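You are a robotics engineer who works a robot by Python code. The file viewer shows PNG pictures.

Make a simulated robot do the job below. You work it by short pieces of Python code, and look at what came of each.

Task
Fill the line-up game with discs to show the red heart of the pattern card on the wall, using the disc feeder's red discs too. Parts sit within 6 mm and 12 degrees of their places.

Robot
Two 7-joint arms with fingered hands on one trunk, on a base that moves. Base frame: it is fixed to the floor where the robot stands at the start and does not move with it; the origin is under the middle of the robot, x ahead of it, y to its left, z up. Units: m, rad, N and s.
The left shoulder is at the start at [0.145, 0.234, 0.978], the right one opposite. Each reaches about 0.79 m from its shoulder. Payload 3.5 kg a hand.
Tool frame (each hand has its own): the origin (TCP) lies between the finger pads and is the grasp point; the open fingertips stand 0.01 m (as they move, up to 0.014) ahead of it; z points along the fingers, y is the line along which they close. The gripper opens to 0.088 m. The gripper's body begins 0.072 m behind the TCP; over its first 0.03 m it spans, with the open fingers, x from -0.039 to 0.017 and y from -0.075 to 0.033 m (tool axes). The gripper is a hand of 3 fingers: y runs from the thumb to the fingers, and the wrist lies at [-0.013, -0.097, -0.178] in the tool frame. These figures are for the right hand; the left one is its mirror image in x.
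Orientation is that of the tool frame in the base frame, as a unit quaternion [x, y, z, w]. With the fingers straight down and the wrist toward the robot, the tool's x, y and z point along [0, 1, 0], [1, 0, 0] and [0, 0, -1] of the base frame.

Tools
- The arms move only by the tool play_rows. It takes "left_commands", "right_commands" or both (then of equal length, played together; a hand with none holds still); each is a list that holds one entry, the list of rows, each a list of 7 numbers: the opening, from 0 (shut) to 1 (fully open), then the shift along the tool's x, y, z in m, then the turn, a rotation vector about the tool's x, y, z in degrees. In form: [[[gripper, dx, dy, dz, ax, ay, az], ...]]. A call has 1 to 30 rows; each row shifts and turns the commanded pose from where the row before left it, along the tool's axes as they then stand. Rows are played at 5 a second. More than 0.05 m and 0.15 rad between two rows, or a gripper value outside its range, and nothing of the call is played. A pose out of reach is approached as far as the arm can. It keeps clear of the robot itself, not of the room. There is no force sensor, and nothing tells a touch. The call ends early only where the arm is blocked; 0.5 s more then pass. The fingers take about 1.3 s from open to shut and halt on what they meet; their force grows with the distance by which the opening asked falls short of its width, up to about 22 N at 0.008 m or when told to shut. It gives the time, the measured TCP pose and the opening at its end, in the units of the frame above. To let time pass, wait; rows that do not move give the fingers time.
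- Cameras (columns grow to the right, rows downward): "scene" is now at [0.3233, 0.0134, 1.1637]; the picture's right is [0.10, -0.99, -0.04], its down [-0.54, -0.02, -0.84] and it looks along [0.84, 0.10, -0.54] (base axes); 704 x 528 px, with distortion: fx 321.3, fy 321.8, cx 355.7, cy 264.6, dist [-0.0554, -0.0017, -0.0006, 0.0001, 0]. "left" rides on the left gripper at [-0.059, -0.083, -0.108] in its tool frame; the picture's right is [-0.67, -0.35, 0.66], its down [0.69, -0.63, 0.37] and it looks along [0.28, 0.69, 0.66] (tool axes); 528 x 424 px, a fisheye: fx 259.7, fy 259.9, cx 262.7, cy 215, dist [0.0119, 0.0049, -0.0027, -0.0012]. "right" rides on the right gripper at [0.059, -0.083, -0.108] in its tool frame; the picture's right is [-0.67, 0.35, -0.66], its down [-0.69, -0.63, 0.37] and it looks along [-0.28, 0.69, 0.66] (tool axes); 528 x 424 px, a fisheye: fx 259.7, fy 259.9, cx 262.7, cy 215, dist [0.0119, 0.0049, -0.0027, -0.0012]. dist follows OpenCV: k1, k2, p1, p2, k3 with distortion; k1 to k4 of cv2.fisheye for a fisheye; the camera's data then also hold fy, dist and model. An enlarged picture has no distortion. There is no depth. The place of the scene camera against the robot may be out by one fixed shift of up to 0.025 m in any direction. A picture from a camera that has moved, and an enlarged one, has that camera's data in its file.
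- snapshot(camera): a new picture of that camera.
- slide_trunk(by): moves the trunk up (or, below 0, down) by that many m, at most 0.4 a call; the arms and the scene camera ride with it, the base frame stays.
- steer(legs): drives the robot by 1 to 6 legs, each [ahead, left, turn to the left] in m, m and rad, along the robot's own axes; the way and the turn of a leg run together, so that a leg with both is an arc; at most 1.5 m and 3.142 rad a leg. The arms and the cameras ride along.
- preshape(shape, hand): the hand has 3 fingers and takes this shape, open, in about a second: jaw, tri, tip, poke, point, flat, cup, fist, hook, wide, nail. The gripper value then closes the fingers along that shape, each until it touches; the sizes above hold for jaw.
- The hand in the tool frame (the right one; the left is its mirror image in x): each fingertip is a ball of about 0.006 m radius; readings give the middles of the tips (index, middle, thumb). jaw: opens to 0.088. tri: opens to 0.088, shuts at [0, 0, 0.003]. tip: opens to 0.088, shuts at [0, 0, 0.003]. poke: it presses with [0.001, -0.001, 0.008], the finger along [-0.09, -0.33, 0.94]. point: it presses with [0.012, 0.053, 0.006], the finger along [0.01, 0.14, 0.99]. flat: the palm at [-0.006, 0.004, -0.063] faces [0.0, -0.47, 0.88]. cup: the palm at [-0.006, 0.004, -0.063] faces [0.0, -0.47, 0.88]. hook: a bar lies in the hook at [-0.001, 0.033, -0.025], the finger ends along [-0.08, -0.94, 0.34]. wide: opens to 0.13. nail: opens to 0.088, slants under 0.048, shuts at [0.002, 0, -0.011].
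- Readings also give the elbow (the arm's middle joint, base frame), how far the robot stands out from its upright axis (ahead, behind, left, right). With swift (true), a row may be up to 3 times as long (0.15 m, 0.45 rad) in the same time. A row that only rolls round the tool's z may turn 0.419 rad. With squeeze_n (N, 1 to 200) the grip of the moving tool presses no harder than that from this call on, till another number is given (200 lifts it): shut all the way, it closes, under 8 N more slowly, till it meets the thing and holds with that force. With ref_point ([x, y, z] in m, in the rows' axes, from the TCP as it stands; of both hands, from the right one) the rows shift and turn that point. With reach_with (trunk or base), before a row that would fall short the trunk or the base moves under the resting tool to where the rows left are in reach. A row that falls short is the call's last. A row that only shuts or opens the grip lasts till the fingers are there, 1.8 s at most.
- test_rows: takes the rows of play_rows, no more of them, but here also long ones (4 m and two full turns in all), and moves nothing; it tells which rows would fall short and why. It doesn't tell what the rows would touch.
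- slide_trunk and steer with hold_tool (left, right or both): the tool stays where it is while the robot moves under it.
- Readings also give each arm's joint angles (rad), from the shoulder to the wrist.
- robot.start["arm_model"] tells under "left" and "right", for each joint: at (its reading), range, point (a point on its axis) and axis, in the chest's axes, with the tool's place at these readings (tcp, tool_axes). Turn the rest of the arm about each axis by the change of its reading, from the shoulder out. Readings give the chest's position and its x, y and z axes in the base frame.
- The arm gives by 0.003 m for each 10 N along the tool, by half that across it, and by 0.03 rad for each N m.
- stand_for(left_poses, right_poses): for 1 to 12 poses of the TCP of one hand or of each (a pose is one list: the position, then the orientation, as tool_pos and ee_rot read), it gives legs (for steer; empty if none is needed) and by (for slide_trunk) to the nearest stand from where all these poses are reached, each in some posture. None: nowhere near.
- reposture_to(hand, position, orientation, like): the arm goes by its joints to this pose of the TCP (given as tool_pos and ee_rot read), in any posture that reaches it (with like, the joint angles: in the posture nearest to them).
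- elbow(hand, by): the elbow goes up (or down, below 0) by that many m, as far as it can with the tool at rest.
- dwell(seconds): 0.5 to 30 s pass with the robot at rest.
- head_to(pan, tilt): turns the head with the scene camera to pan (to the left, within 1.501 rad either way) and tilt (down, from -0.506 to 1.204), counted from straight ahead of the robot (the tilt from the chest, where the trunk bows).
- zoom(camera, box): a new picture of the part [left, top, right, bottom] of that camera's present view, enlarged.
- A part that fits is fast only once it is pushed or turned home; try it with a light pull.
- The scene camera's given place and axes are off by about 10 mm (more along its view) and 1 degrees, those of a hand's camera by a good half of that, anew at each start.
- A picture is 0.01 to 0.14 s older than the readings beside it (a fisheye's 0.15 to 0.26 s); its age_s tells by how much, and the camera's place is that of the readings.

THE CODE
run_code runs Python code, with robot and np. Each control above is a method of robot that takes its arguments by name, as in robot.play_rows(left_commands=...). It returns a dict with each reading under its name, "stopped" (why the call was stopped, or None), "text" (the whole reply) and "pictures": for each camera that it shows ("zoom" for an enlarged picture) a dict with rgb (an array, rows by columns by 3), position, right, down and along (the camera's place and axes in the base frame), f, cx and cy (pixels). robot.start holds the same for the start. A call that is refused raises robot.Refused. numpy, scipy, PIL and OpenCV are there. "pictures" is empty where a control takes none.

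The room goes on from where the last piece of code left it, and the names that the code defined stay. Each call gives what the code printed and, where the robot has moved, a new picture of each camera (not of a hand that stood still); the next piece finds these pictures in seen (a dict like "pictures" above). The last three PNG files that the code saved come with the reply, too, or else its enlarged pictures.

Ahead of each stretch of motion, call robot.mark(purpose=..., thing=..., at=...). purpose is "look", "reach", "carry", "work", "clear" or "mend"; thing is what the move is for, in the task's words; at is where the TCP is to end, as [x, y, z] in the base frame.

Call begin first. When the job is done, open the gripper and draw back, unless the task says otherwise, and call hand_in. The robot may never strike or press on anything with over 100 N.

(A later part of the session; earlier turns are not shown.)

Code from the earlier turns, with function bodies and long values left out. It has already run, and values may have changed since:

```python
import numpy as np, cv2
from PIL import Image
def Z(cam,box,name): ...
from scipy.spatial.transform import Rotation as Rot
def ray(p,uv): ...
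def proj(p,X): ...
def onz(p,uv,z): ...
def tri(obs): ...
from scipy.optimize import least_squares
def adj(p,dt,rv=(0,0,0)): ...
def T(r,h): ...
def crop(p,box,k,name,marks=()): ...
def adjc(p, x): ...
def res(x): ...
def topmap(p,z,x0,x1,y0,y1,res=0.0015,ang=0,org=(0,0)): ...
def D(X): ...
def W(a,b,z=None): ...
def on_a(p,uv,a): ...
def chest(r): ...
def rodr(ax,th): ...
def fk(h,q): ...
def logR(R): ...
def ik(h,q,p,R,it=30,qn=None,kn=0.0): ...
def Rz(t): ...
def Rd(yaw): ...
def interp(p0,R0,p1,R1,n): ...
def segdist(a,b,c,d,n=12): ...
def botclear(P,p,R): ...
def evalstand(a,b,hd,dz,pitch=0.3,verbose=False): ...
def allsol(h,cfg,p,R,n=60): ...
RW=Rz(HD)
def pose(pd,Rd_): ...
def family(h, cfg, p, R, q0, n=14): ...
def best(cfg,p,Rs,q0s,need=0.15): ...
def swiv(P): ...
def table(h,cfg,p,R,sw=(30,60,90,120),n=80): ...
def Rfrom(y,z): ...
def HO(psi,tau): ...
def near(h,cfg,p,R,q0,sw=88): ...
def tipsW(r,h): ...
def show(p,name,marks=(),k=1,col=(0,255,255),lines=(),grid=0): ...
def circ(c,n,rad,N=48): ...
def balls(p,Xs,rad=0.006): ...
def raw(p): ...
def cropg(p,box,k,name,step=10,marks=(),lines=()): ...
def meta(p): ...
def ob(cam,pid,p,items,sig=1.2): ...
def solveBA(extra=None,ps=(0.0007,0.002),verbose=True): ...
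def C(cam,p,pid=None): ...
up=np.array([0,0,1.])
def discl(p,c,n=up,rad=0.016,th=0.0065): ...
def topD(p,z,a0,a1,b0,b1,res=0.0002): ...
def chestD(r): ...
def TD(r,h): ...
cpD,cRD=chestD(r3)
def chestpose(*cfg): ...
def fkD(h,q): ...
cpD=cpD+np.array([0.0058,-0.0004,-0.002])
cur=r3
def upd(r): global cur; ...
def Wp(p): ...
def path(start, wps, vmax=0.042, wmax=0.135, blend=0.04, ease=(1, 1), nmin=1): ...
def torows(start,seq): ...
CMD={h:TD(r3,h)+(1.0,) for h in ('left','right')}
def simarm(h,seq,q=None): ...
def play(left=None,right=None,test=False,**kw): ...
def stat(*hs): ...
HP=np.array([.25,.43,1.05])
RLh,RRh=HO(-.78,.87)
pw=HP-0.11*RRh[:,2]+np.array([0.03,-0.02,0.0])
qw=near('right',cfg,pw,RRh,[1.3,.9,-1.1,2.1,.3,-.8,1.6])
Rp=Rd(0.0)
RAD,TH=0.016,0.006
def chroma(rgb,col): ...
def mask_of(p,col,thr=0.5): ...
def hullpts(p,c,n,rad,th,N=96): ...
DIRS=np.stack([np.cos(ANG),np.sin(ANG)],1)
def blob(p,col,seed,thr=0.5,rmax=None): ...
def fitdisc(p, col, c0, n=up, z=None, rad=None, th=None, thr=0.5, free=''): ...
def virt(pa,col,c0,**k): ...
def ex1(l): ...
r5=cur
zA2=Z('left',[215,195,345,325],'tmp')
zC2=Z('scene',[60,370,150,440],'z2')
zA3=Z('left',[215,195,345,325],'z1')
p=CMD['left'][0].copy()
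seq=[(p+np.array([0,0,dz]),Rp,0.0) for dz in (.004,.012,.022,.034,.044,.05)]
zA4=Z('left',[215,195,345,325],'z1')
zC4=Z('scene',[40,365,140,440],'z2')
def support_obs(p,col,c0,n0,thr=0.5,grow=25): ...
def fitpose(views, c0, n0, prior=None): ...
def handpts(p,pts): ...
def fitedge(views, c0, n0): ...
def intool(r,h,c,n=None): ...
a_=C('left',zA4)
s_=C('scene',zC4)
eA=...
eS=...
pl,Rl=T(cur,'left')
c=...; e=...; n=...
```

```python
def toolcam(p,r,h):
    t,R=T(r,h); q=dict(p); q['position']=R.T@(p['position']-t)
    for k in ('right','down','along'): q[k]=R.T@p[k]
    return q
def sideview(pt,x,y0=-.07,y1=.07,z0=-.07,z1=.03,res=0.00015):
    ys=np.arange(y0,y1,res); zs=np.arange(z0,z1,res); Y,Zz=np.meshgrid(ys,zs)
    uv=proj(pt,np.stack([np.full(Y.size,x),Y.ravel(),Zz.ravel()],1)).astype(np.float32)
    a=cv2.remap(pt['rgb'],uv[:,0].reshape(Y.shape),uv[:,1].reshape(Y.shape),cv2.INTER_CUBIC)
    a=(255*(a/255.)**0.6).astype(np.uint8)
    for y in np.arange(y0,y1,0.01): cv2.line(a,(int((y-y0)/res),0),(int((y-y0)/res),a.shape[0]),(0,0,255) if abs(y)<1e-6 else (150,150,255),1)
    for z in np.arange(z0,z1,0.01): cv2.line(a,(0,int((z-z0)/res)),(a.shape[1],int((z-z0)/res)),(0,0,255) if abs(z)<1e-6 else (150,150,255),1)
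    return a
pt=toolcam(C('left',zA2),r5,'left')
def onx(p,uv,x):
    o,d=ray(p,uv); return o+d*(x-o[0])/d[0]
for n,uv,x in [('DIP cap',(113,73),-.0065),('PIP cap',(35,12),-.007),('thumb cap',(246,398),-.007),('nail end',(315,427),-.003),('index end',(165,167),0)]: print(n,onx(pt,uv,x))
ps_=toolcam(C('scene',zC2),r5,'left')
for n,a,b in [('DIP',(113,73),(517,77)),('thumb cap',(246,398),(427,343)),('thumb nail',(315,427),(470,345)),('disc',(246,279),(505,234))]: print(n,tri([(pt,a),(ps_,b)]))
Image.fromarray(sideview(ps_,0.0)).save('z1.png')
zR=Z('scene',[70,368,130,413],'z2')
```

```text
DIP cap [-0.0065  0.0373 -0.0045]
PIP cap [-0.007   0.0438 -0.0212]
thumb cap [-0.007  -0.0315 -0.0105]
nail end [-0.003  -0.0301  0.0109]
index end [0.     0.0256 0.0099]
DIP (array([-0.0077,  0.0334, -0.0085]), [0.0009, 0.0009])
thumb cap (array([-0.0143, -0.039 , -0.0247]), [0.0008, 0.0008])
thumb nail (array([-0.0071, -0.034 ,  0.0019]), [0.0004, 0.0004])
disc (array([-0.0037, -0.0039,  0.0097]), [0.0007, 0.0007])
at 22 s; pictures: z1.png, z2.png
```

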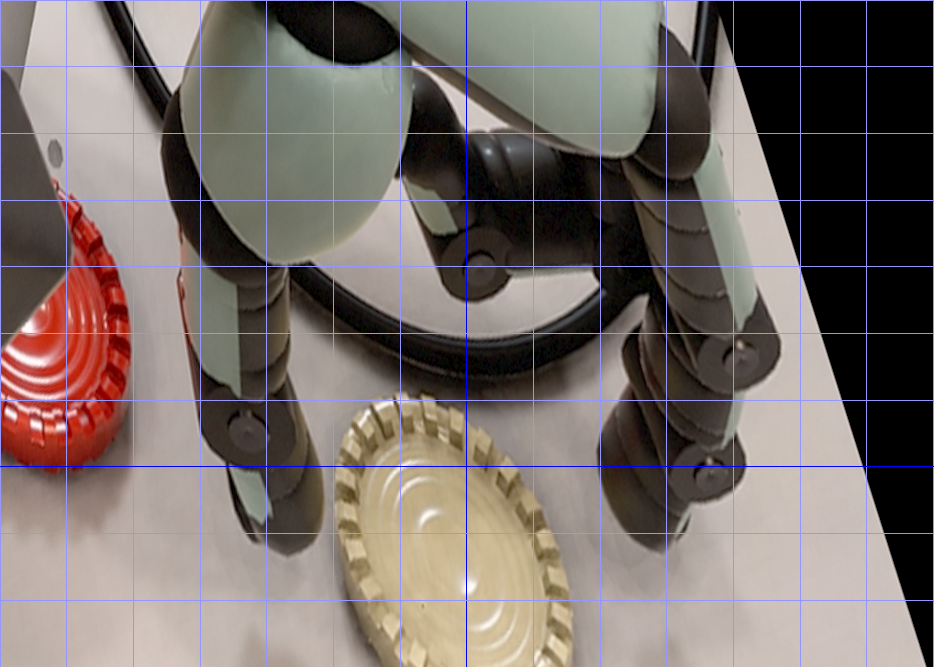

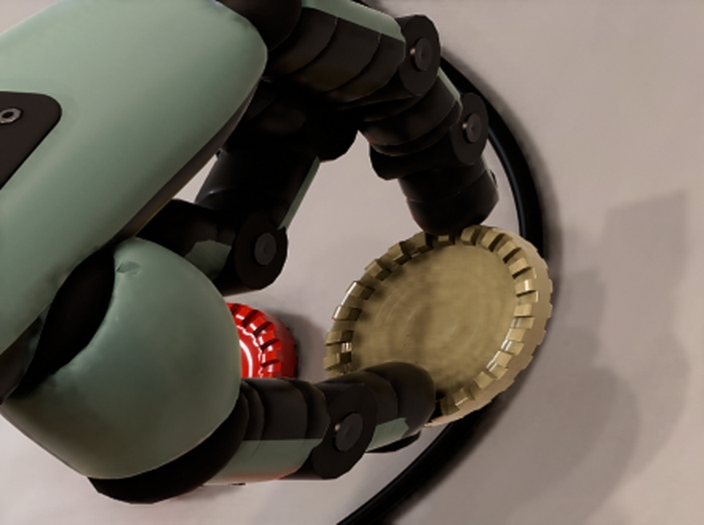

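```python
o=upd(robot.dwell(seconds=2.0)); stat('left')
zA5=Z('left',[235,220,323,308],'z1'); zC5=Z('scene',[70,368,130,413],'z2')
```

```text
left t=23.6 tcp [0.1296 0.8235 0.8006] err mm [ 0.8 -0.1  1.4] rot mrad [-2. -1. -1.] open 0.0216 
    q [0.609, 1.669, -1.477, 2.14, 0.087, -0.675, 2.037] elbow [-0.091  0.961  1.208] tips [[-0.0016, 0.0152, 0.0029], [0.0064, -0.0028, -0.0483], [0.0002, -0.0181, 0.0023]]
at 24 s; pictures: scene, z1.png, z2.png
```

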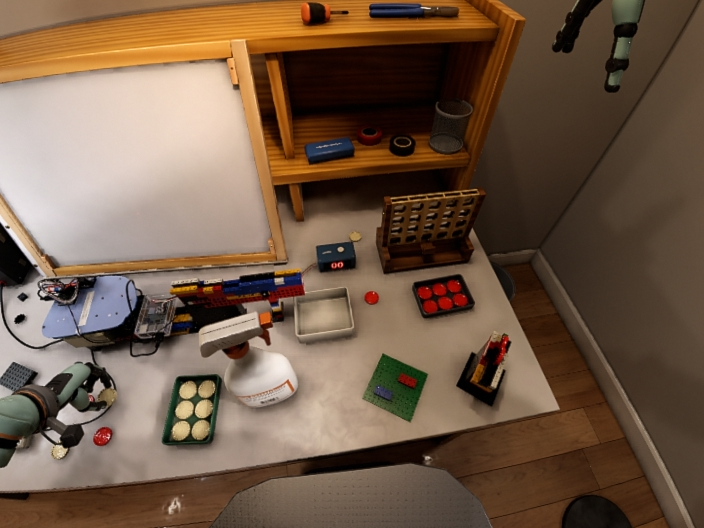

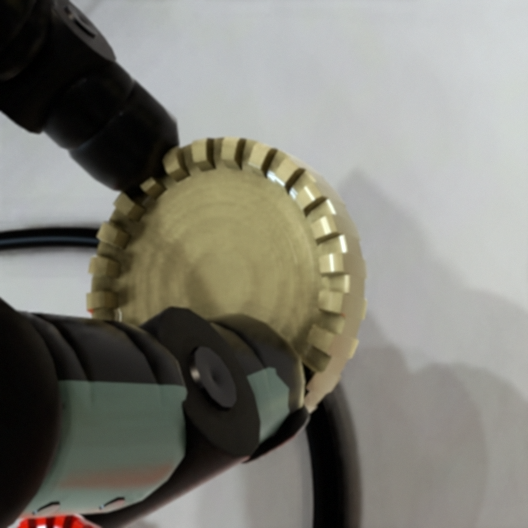

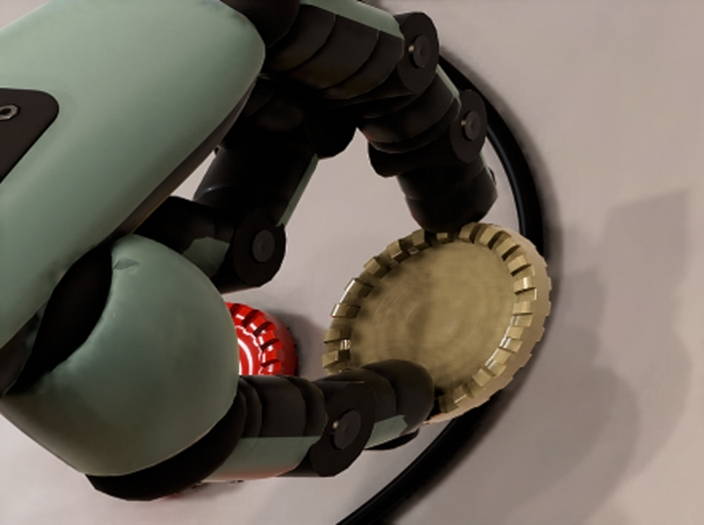

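```python
BOT=[(np.array([.122,.545,.76]),np.array([.122,.545,.86]),.05),(np.array([.12,.54,.86]),np.array([.12,.54,.98]),.025),(np.array([.111,.565,.99]),np.array([.125,.495,1.0]),.022)]
def sync():
    global cpD,cRD
    cpD,cRD=chestD(cur); cpD=cpD+np.array([0.0058,-0.0004,-0.002])
sync()
seqL=path(CMD['left'],[((.15,.81,.95),Rd(-.25),0),((.23,.66,1.07),HO(-.6,.35)[0],0),(HP,RLh,0)],vmax=0.038)
simarm('left',seqL); play(left=seqL,test=True)
robot.mark(purpose="reach", thing="cream disc in the left hand", at=Wp(HP))
upd(robot.preshape(shape='tip',hand='right'))
o=upd(robot.reposture_to(hand='right',position=Wp(pw),orientation=[float(v) for v in Rot.from_matrix(RW@RRh).as_quat()],like=[float(v) for v in qw[0]]))
print(o['text']); CMD['right']=(pw,RRh,1.0); stat()
```

```text
left 18 rows; bottle 0.112 margin 0.19 err 0.0002 |q6| 0.43 dq 0.37 [ 1.26  0.95 -1.12  1.66  2.42 -0.88  0.42] elbow [0.1  0.83 1.16]
TEST every row is in reach
left fingertips at the last pose, as now bent (base frame): [[1.205, -0.293, 1.05], [1.194, -0.247, 1.077], [1.173, -0.287, 1.05]]
clock: 28.2
left_tool_pos: [0.8629, -0.0394, 0.8004]
left_ee_rot: [0.455, 0.891, 0.0, 0.001]
left_opening: 0.0205
left_shape: tip
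left_fingertips: [[-0.0016, 0.0152, 0.0029], [0.0064, -0.0028, -0.0483], [0.0007, -0.018, 0.0039]]
left_joint angles: [0.606, 1.658, -1.478, 2.131, 0.082, -0.675, 2.039]
left_elbow: [0.6039, -0.0577, 1.2078]
right_tool_pos: [1.2154, -0.3554, 1.1333]
right_ee_rot: [0.071, 0.937, 0.341, 0.024]
right_opening: 0.0861
right_shape: tip
right_fingertips: [[0.0, 0.0483, 0.0021], [-0.0059, -0.0036, -0.0391], [-0.0003, -0.0503, 0.0005]]
right_joint angles: [1.187, 1.23, -0.995, 2.332, 0.656, -0.649, 1.297]
right_elbow: [1.2699, -0.8242, 1.1994]
trunk travel left (down, up): [-0.275, 0.18]
robot x, y, heading: [0.8092, -0.557, 0.574]
stands out: [0.491, 0.256, 0.607, 0.533]
chest position: [0.8064, -0.5621, 1.198]
chest axes: [[0.8359, 0.5415, -0.0895], [-0.5437, 0.8392, -0.0007], [0.0747, 0.0492, 0.996]]
head pan, tilt: [-0.098, 0.852]
left t=28.2 tcp [0.1298 0.8237 0.8004] err mm [1.  0.1 1.2] rot mrad [-2. -1. -1.] open 0.0205 
    q [0.606, 1.658, -1.478, 2.131, 0.082, -0.675, 2.039] elbow [-0.091  0.961  1.208] tips [[-0.0016, 0.0152, 0.0029], [0.0064, -0.0028, -0.0483], [0.0007, -0.018, 0.0039]]
right t=28.2 tcp [0.2294 0.3609 1.1333] err mm [-0.7  1.3 -0.8] rot mrad [0. 5. 2.] open 0.0861 
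    q [1.187, 1.23, -0.995, 2.332, 0.656, -0.649, 1.297] elbow [-0.002 -0.051  1.199] tips [[0.0, 0.0483, 0.0021], [-0.0059, -0.0036, -0.0391], [-0.0003, -0.0503, 0.0005]]
at 28 s; pictures: scene, right
```

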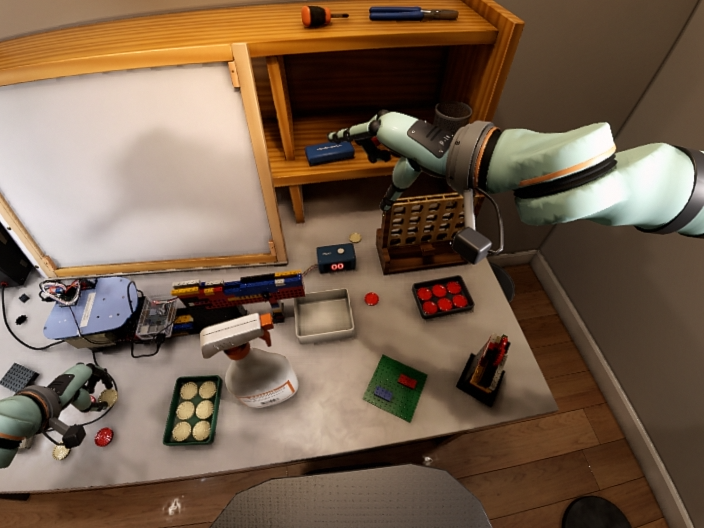

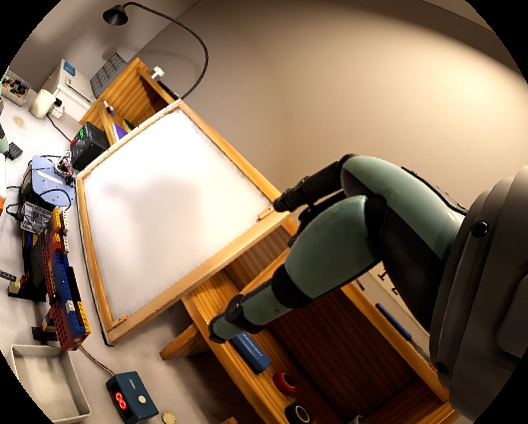

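```python
zA6=Z('left',[235,220,323,308],'z1'); zC6=Z('scene',[70,368,130,413],'z2')
```

```text
at 28 s; pictures: z1.png, z2.png
```

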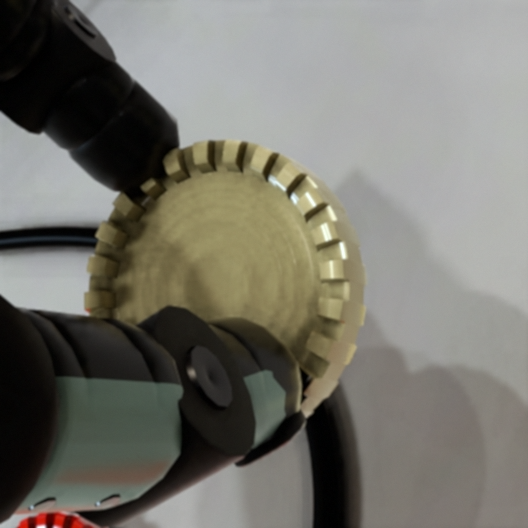

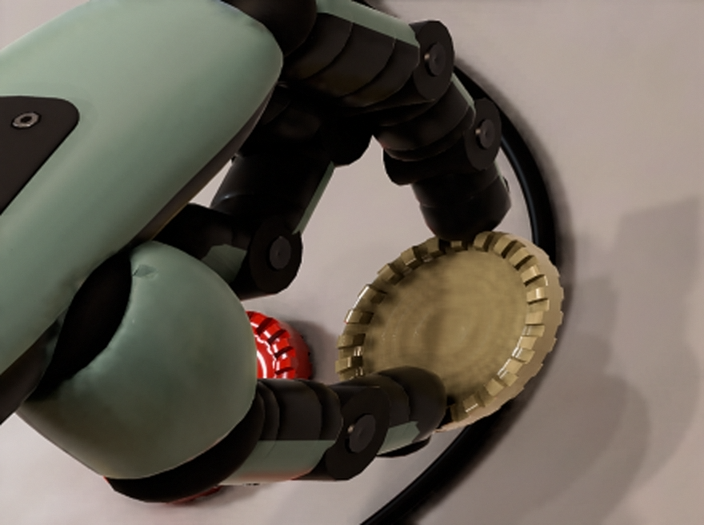

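```python
robot.mark(purpose="mend", thing="cream disc", at=Wp((.129,.8236,.753)))
p=CMD['left'][0].copy(); p[2]=0.7525
seq=path(CMD['left'],[(p,Rp,0.0)],vmax=0.016)
seq+=[(p,Rp,0.45),(p+np.array([0,0,.006]),Rp,0.5),(p+np.array([0,0,.016]),Rp,0.6)]
o=play(left=seq)
upd(robot.preshape(shape='nail',hand='left'))
p=CMD['left'][0].copy()
o=play(left=[(p,Rp,0.5)])
zA7=Z('left',[215,195,345,325],'z1'); zC7=Z('scene',[60,370,150,440],'z2')
```

```text
left t=31.3 tcp [0.129  0.8232 0.7704] err mm [ 0.2 -0.4  1.9] rot mrad [-2. -1. -1.] open 0.0516 
    q [0.576, 1.566, -1.503, 2.04, -0.009, -0.682, 2.107] elbow [-0.08   0.962  1.186] tips [[-0.0002, 0.0321, 0.0029], [0.0077, -0.0032, -0.0403], [0.0004, -0.0334, 0.002]]
left t=33.7 tcp [0.129  0.8232 0.7701] err mm [ 0.2 -0.4  1.6] rot mrad [-2. -1. -1.] open 0.0437 
    q [0.576, 1.564, -1.503, 2.04, -0.009, -0.682, 2.107] elbow [-0.08   0.962  1.186] tips [[-0.0004, 0.0266, -0.0109], [0.0077, -0.0032, -0.0403], [-0.0001, -0.0286, -0.0114]]
at 34 s; pictures: scene, left, z1.png, z2.png
```

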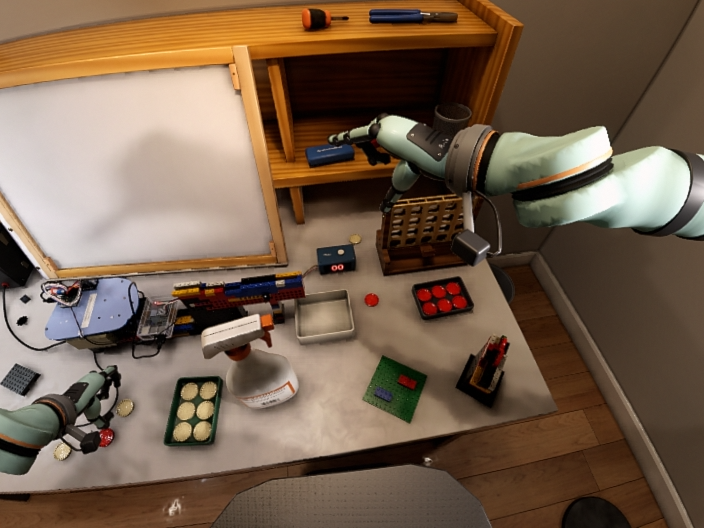

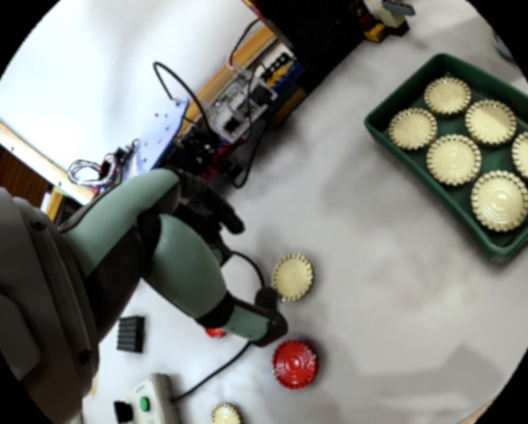

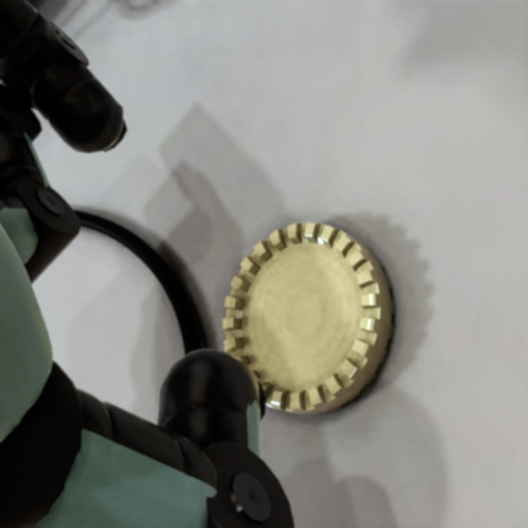

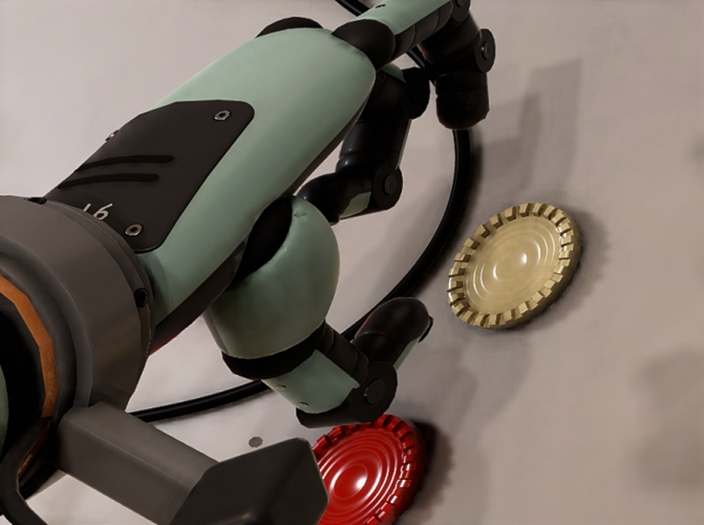

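```python
r7=cur
a_=C('left',zA7); pl,Rl=T(cur,'left')
c,n,e=fitedge([(a_,[(223,330),(226,297),(238,268),(259,241),(286,225),(316,222),(347,230),(374,252),(390,285),(394,320),(387,355),(366,387),(335,408),(303,415)])],W(.129,.823,.741),up); print(D(c),n,e)
Image.fromarray(sideview(toolcam(C('scene',zC7),r7,'left'),0.0)).save('z1.png')
pt=toolcam(a_,r7,'left')
for n_,uv,x in [('DIP cap',(67,45),-.0065),('thumb cap',(250,497),-.007),('nail end',(265,400),-.003),('index nail',(115,147),0)]: print(n_,onx(pt,uv,x))
dc=D(c)
seq=path(CMD['left'],[((dc[0]+.0005,dc[1]+.0005,.7365),Rp,.5)],vmax=0.012)
o=play(left=seq)
zA8=Z('left',[205,195,335,325],'z2'); zC8=Z('scene',[60,370,150,440],'z3')
```

```text
[0.1249 0.8237 0.7398] [0.0147 0.02   0.9997] 0.8926309984673805
DIP cap [-0.0065  0.0346 -0.0176]
thumb cap [-0.007  -0.0467 -0.0211]
nail end [-0.003  -0.0289 -0.0019]
index nail [ 0.      0.0215 -0.0059]
left t=35.1 tcp [0.1252 0.8249 0.7377] err mm [-0.2  0.6  1.2] rot mrad [-2. -1. -1.] open 0.0438 
    q [0.511, 1.477, -1.478, 1.943, -0.089, -0.674, 2.147] elbow [-0.079  0.956  1.155] tips [[0.0, 0.0281, -0.0115], [0.0073, -0.003, -0.0384], [-0.0005, -0.0281, -0.0108]]
at 35 s; pictures: scene, left, z1.png, z2.png, z3.png
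```

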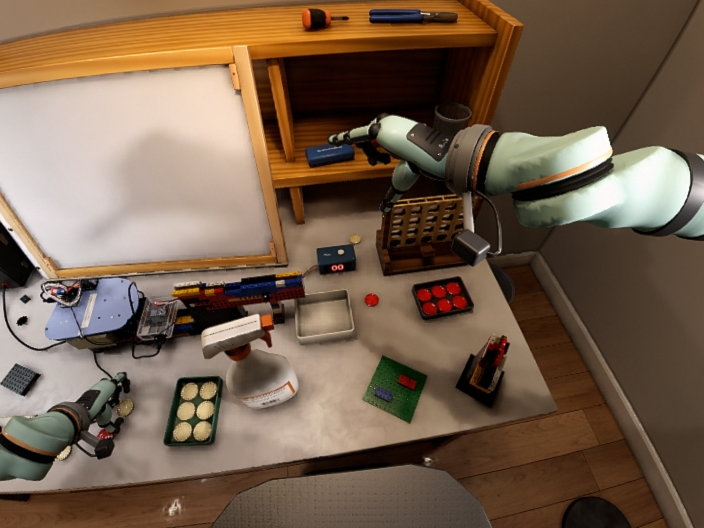

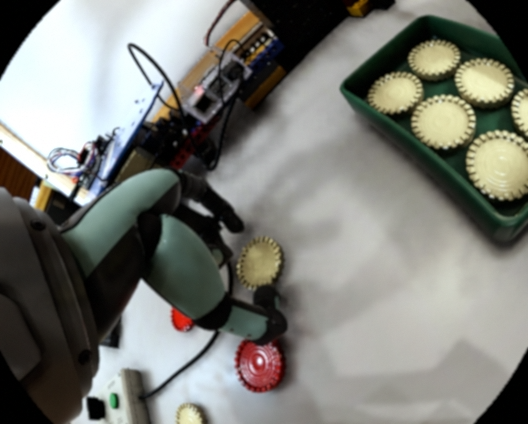

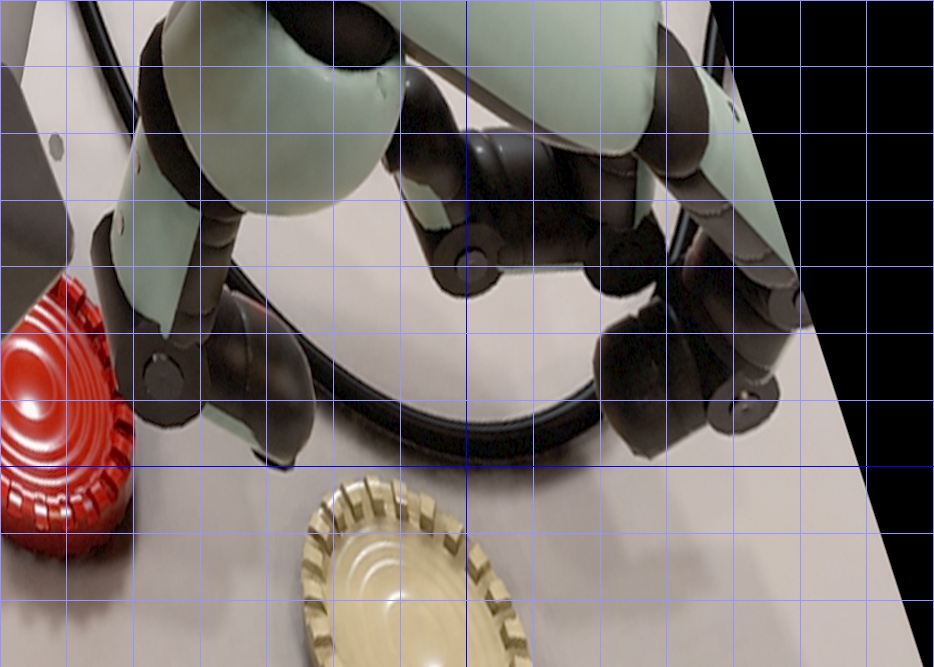

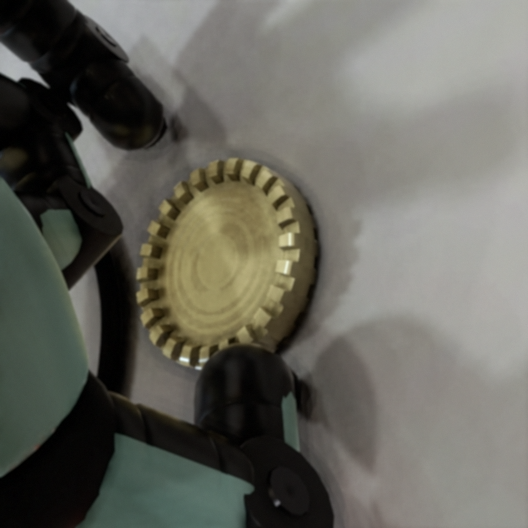

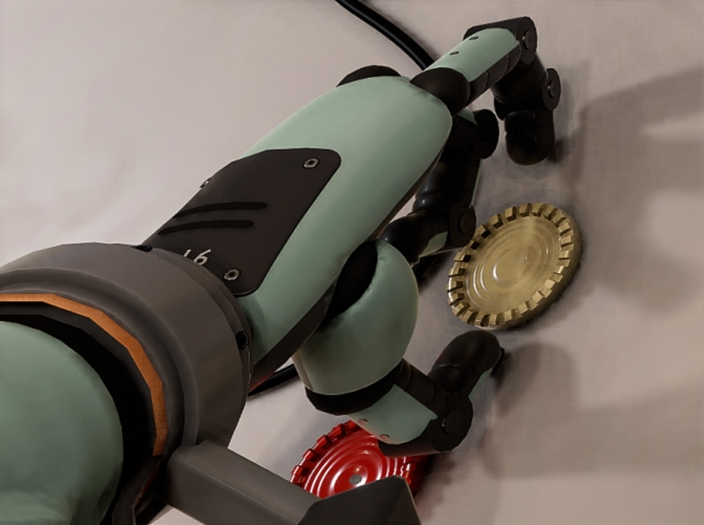

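```python
p=CMD['left'][0].copy(); p[2]=0.7348
o=play(left=[(p,Rp,.5)])
o=play(left=[(p,Rp,0.0)]*4,squeeze_n=5)
zA8=Z('left',[205,195,335,325],'z2'); zC8=Z('scene',[60,370,150,440],'z3')
```

```text
left t=35.5 tcp [0.1247 0.8239 0.7365] err mm [-0.7 -0.4  1.7] rot mrad [-2. -1. -1.] open 0.0438 
    q [0.51, 1.471, -1.478, 1.939, -0.091, -0.675, 2.149] elbow [-0.08   0.958  1.156] tips [[0.0, 0.0281, -0.0115], [0.0073, -0.003, -0.0384], [-0.0005, -0.0281, -0.0108]]
left t=37.5 tcp [0.1244 0.8236 0.7367] err mm [-1.  -0.6  1.9] rot mrad [-3.  1. -1.] open 0.0267 
    q [0.51, 1.473, -1.478, 1.941, -0.087, -0.675, 2.147] elbow [-0.078  0.956  1.157] tips [[-0.0023, 0.0181, -0.0104], [0.0065, -0.0032, -0.0476], [-0.0009, -0.0208, -0.0107]]
at 38 s; pictures: scene, left, z2.png, z3.png
```

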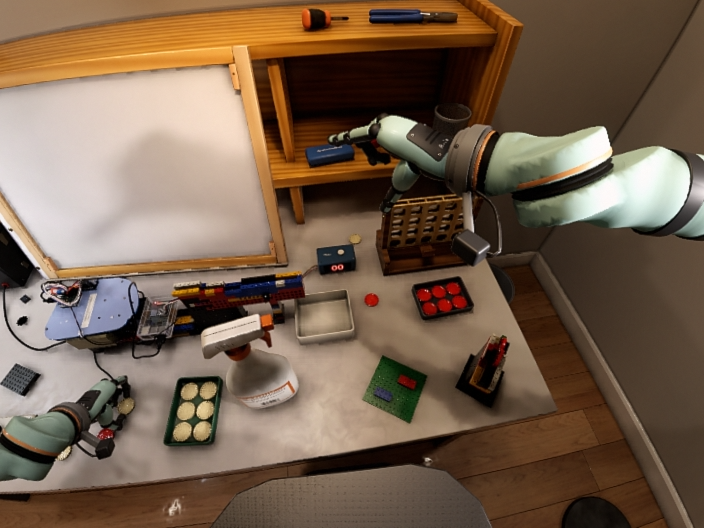

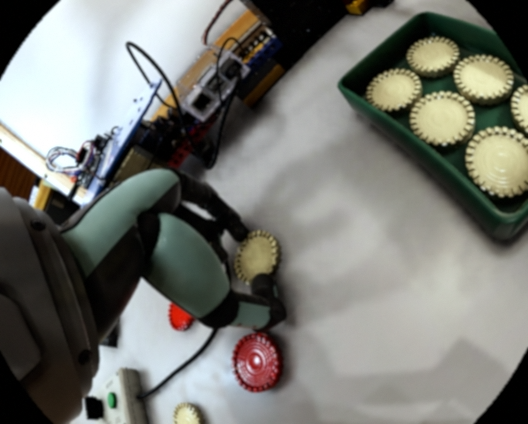

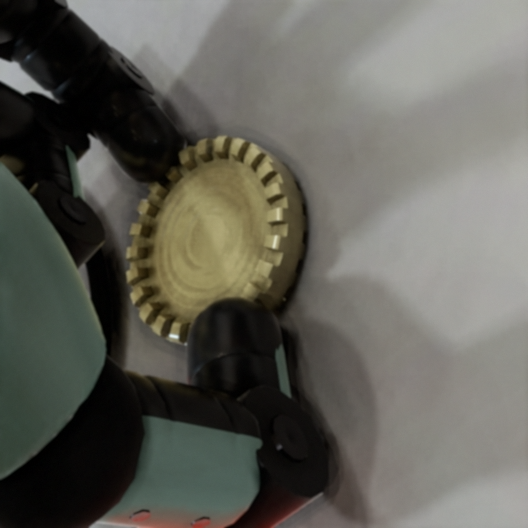

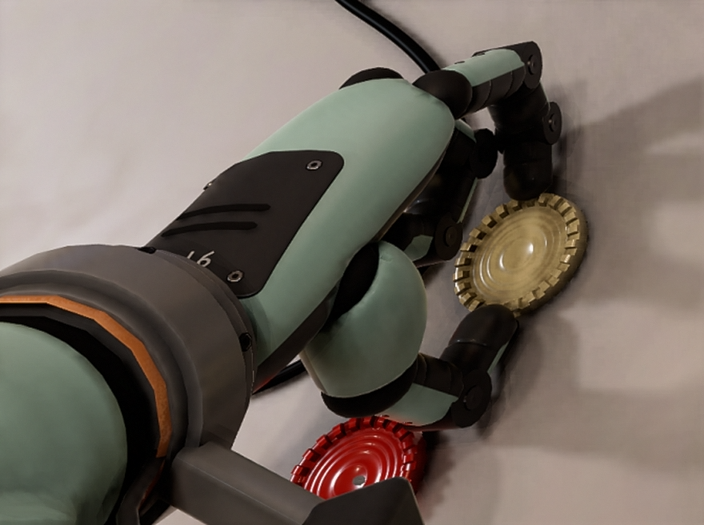

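```python
robot.mark(purpose="carry", thing="cream disc", at=Wp(HP))
p=CMD['left'][0].copy()
seq=[(p+np.array([0,0,dz]),Rp,0.0) for dz in (.006,.014,.024,.036,.048,.056)]
o=play(left=seq)
zA9=Z('left',[210,210,310,310],'z1'); zC9=Z('scene',[70,368,135,418],'z2')
```

```text
left t=39.2 tcp [0.126  0.827  0.7913] err mm [0.6 2.8 0.5] rot mrad [-2. -1. -1.] open 0.0256 
    q [0.571, 1.63, -1.47, 2.105, 0.044, -0.677, 2.063] elbow [-0.09   0.964  1.2  ] tips [[-0.0023, 0.0181, -0.0104], [0.0071, -0.0019, -0.0474], [-0.0009, -0.0208, -0.0107]]
at 39 s; pictures: scene, left, z1.png, z2.png
```

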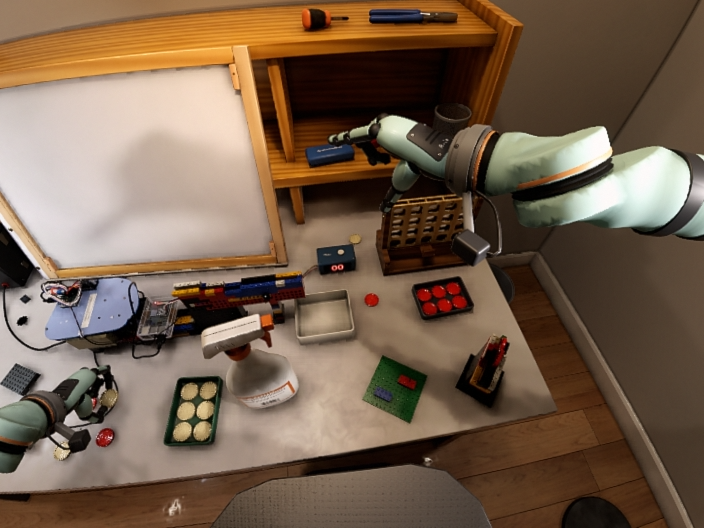

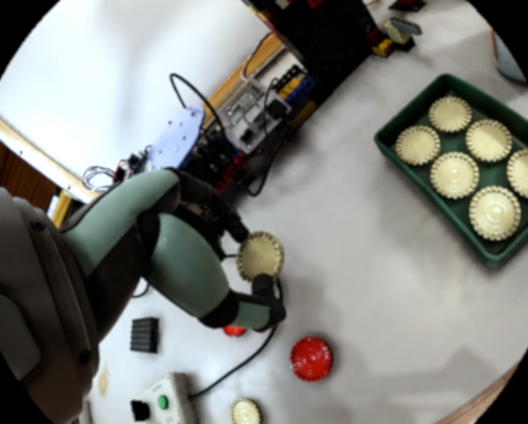

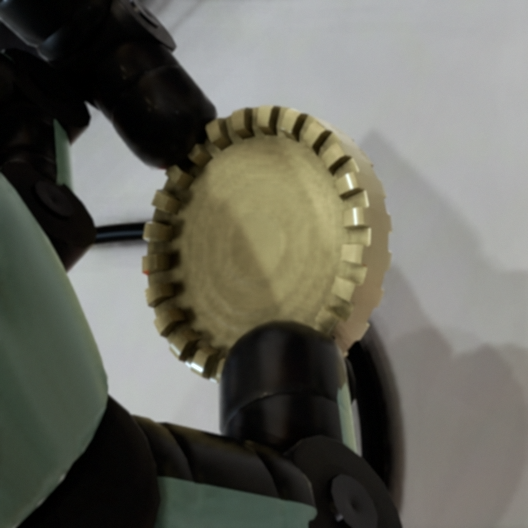

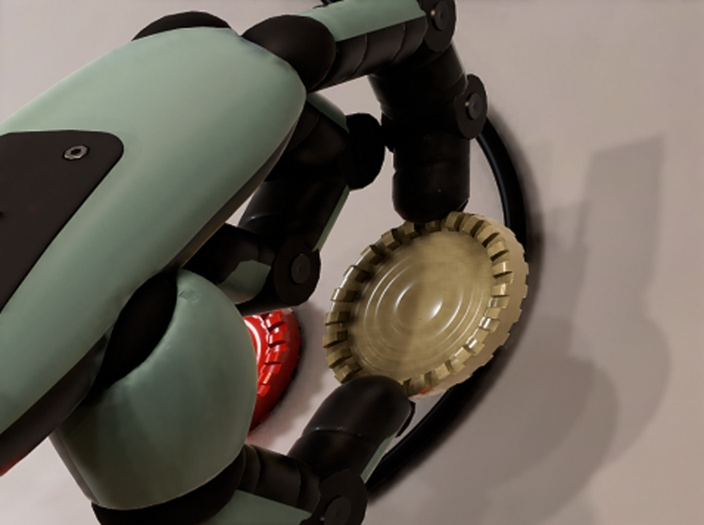

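```python
a_=C('left',zA9); pl,Rl=T(cur,'left')
c,n,e=fitedge([(a_,[(143,265),(145,225),(155,194),(169,168),(215,120),(240,109),(270,106),(300,112),(340,133),(367,162),(385,200),(391,240),(386,285),(372,318),(352,347),(200,377),(172,352),(155,325),(146,295)])],pl+Rl@[0,0,-.004],up); dL=intool(cur,'left',c,n); print(dL,e)
sync()
seqL=path(CMD['left'],[((.15,.81,.95),Rd(-.25),0),((.23,.66,1.07),HO(-.6,.35)[0],0),(HP,RLh,0)],vmax=0.038)
dH=HP+RLh@np.array([0,0,-.004])
pr_=dH-(0.012+0.04)*RRh[:,2]
seqR=path(CMD['right'],[(pr_,RRh,0.26)],nmin=len(seqL))
simarm('left',seqL); simarm('right',seqR)
play(left=seqL,right=seqR,test=True)
o=play(left=seqL,right=seqR)
```

```text
(array([-0.0037,  0.0038, -0.0022]), array([ 0.0158, -0.1445, -0.9894])) 0.9171624550355237
left 18 rows; bottle 0.112 margin 0.20 err 0.0002 |q6| 0.43 dq 0.38 [ 1.26  0.94 -1.14  1.65  2.44 -0.86  0.39] elbow [0.1  0.83 1.17]
right 18 rows; bottle 0.136 margin 0.18 err 0.0001 |q6| 0.66 dq 0.02 [ 1.11  0.99 -1.03  2.3   0.51 -0.82  1.36] elbow [ 0.04 -0.01  1.14]
TEST every row is in reach
left fingertips at the last pose, as now bent (base frame): [[1.21, -0.284, 1.06], [1.195, -0.247, 1.077], [1.172, -0.277, 1.059]]
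right fingertips at the last pose, as now bent (base frame): [[1.193, -0.28, 1.122], [1.189, -0.346, 1.121], [1.181, -0.355, 1.059]]
left t=43.9 tcp [0.2508 0.4288 1.0502] err mm [ 0.8 -1.2  0.2] rot mrad [ 2.  4. -3.] open 0.0 
    q [1.272, 0.941, -1.147, 1.639, 2.445, -0.866, 0.387] elbow [0.103 0.825 1.167] tips [[-0.0032, 0.0026, -0.0114], [0.0071, -0.0019, -0.0474], [-0.0019, -0.0054, -0.0121]]
right t=43.9 tcp [0.2277 0.4091 1.0923] err mm [-0.9  0.7 -0. ] rot mrad [ 1. -1.  1.] open 0.0198 
    q [1.114, 0.998, -1.031, 2.3, 0.504, -0.822, 1.36] elbow [ 0.035 -0.015  1.146] tips [[-0.0006, 0.0166, 0.0031], [-0.0059, -0.0036, -0.0391], [0.0001, -0.0178, 0.0024]]
at 44 s; pictures: scene, right, left
```

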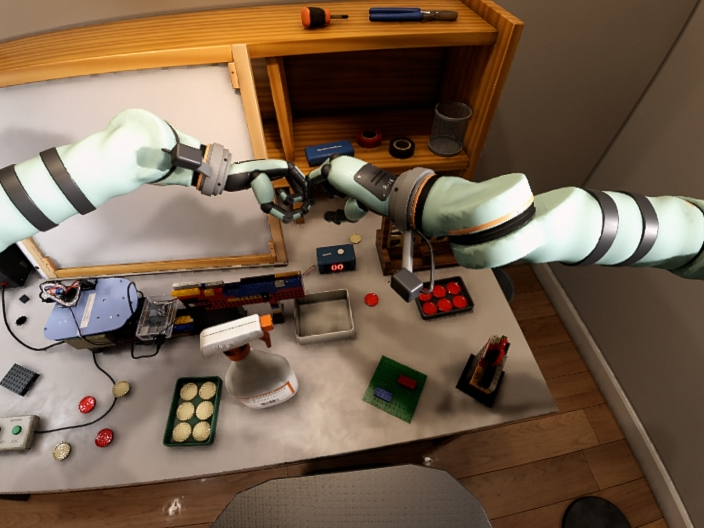

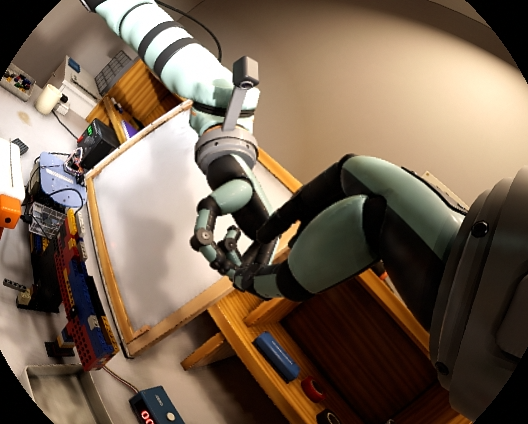

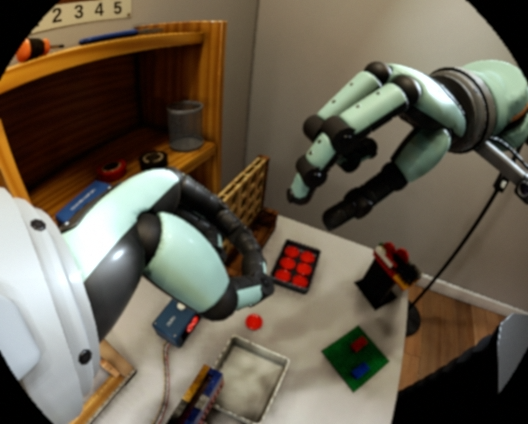

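```python
r8=cur
zd=Z('scene',[70,360,170,435],'z1')
zq=Z('left',[275,160,363,248],'z2')
zw=Z('right',[180,210,268,298],'z3')
zs_=Z('scene',[245,150,365,240],'z4')
```

```text
at 44 s; pictures: z2.png, z3.png, z4.png
```

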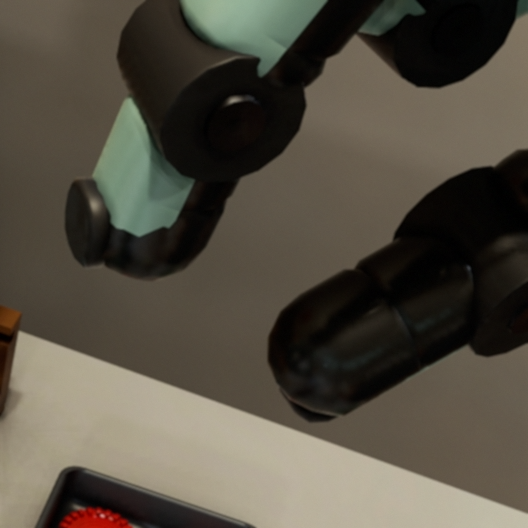

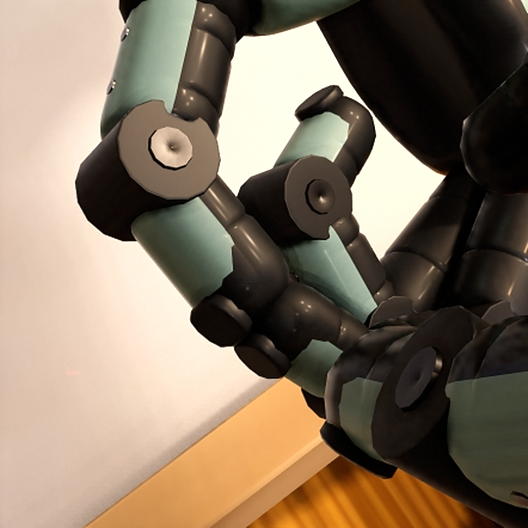

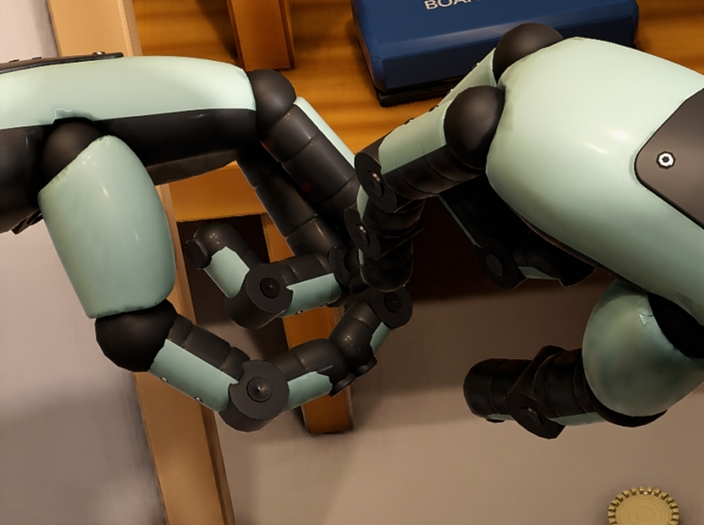

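View /workdir/runs/start0/z1.png

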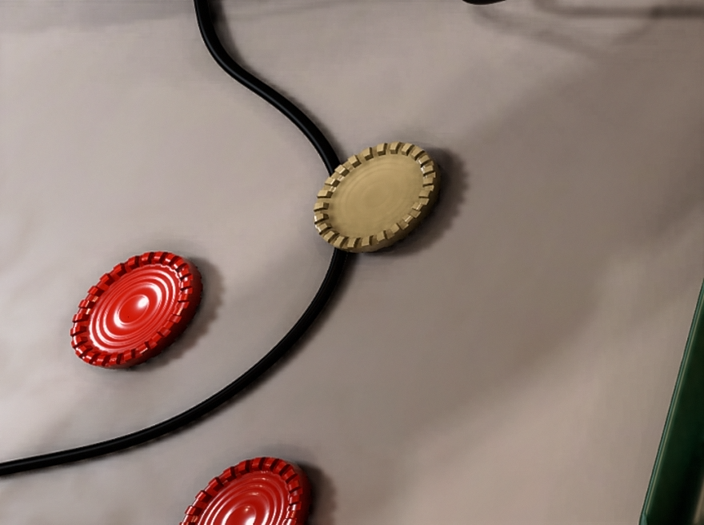

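```python
def rewarp(src,dst):
    h,w=dst['rgb'].shape[:2]; U,V=np.meshgrid(np.arange(w),np.arange(h))
    d=((U-dst['cx'])/dst['f'])[...,None]*dst['right']+((V-dst['cy'])/dst['f'])[...,None]*dst['down']+dst['along']
    uv=proj(src,src['position']+d.reshape(-1,3)).astype(np.float32)
    return cv2.remap(src['rgb'],uv[:,0].reshape(h,w),uv[:,1].reshape(h,w),cv2.INTER_CUBIC)
def gam(a,g=0.6): return (255*(a/255.)**g).astype(np.uint8)
A=gam(rewarp(zA8,zA9)); B=gam(zA9['rgb'])
Image.fromarray(cv2.resize(np.hstack([A,B]),None,fx=1.4,fy=1.4)).save('z1.png')
A=gam(rewarp(zA3,zA5)); B=gam(zA5['rgb'])
Image.fromarray(cv2.resize(np.hstack([A,B]),None,fx=1.4,fy=1.4)).save('z2.png')
a_=C('left',zq); b_=C('right',zw)
a1=cropg(dict(rgb=gam(zq['rgb'])),(0,0,528,528),1,None,lines=balls(a_,tipsW(r8,'right')[[0,2]]))
b1=cropg(dict(rgb=gam(zw['rgb'])),(0,0,528,528),1,None,lines=balls(b_,tipsW(r8,'left'))+balls(b_,tipsW(r8,'right')[[0,2]]))
Image.fromarray(cv2.resize(np.hstack([a1,b1]),None,fx=1.4,fy=1.4)).save('z3.png')
```

```text
at 44 s; pictures: z1.png, z2.png, z3.png
```

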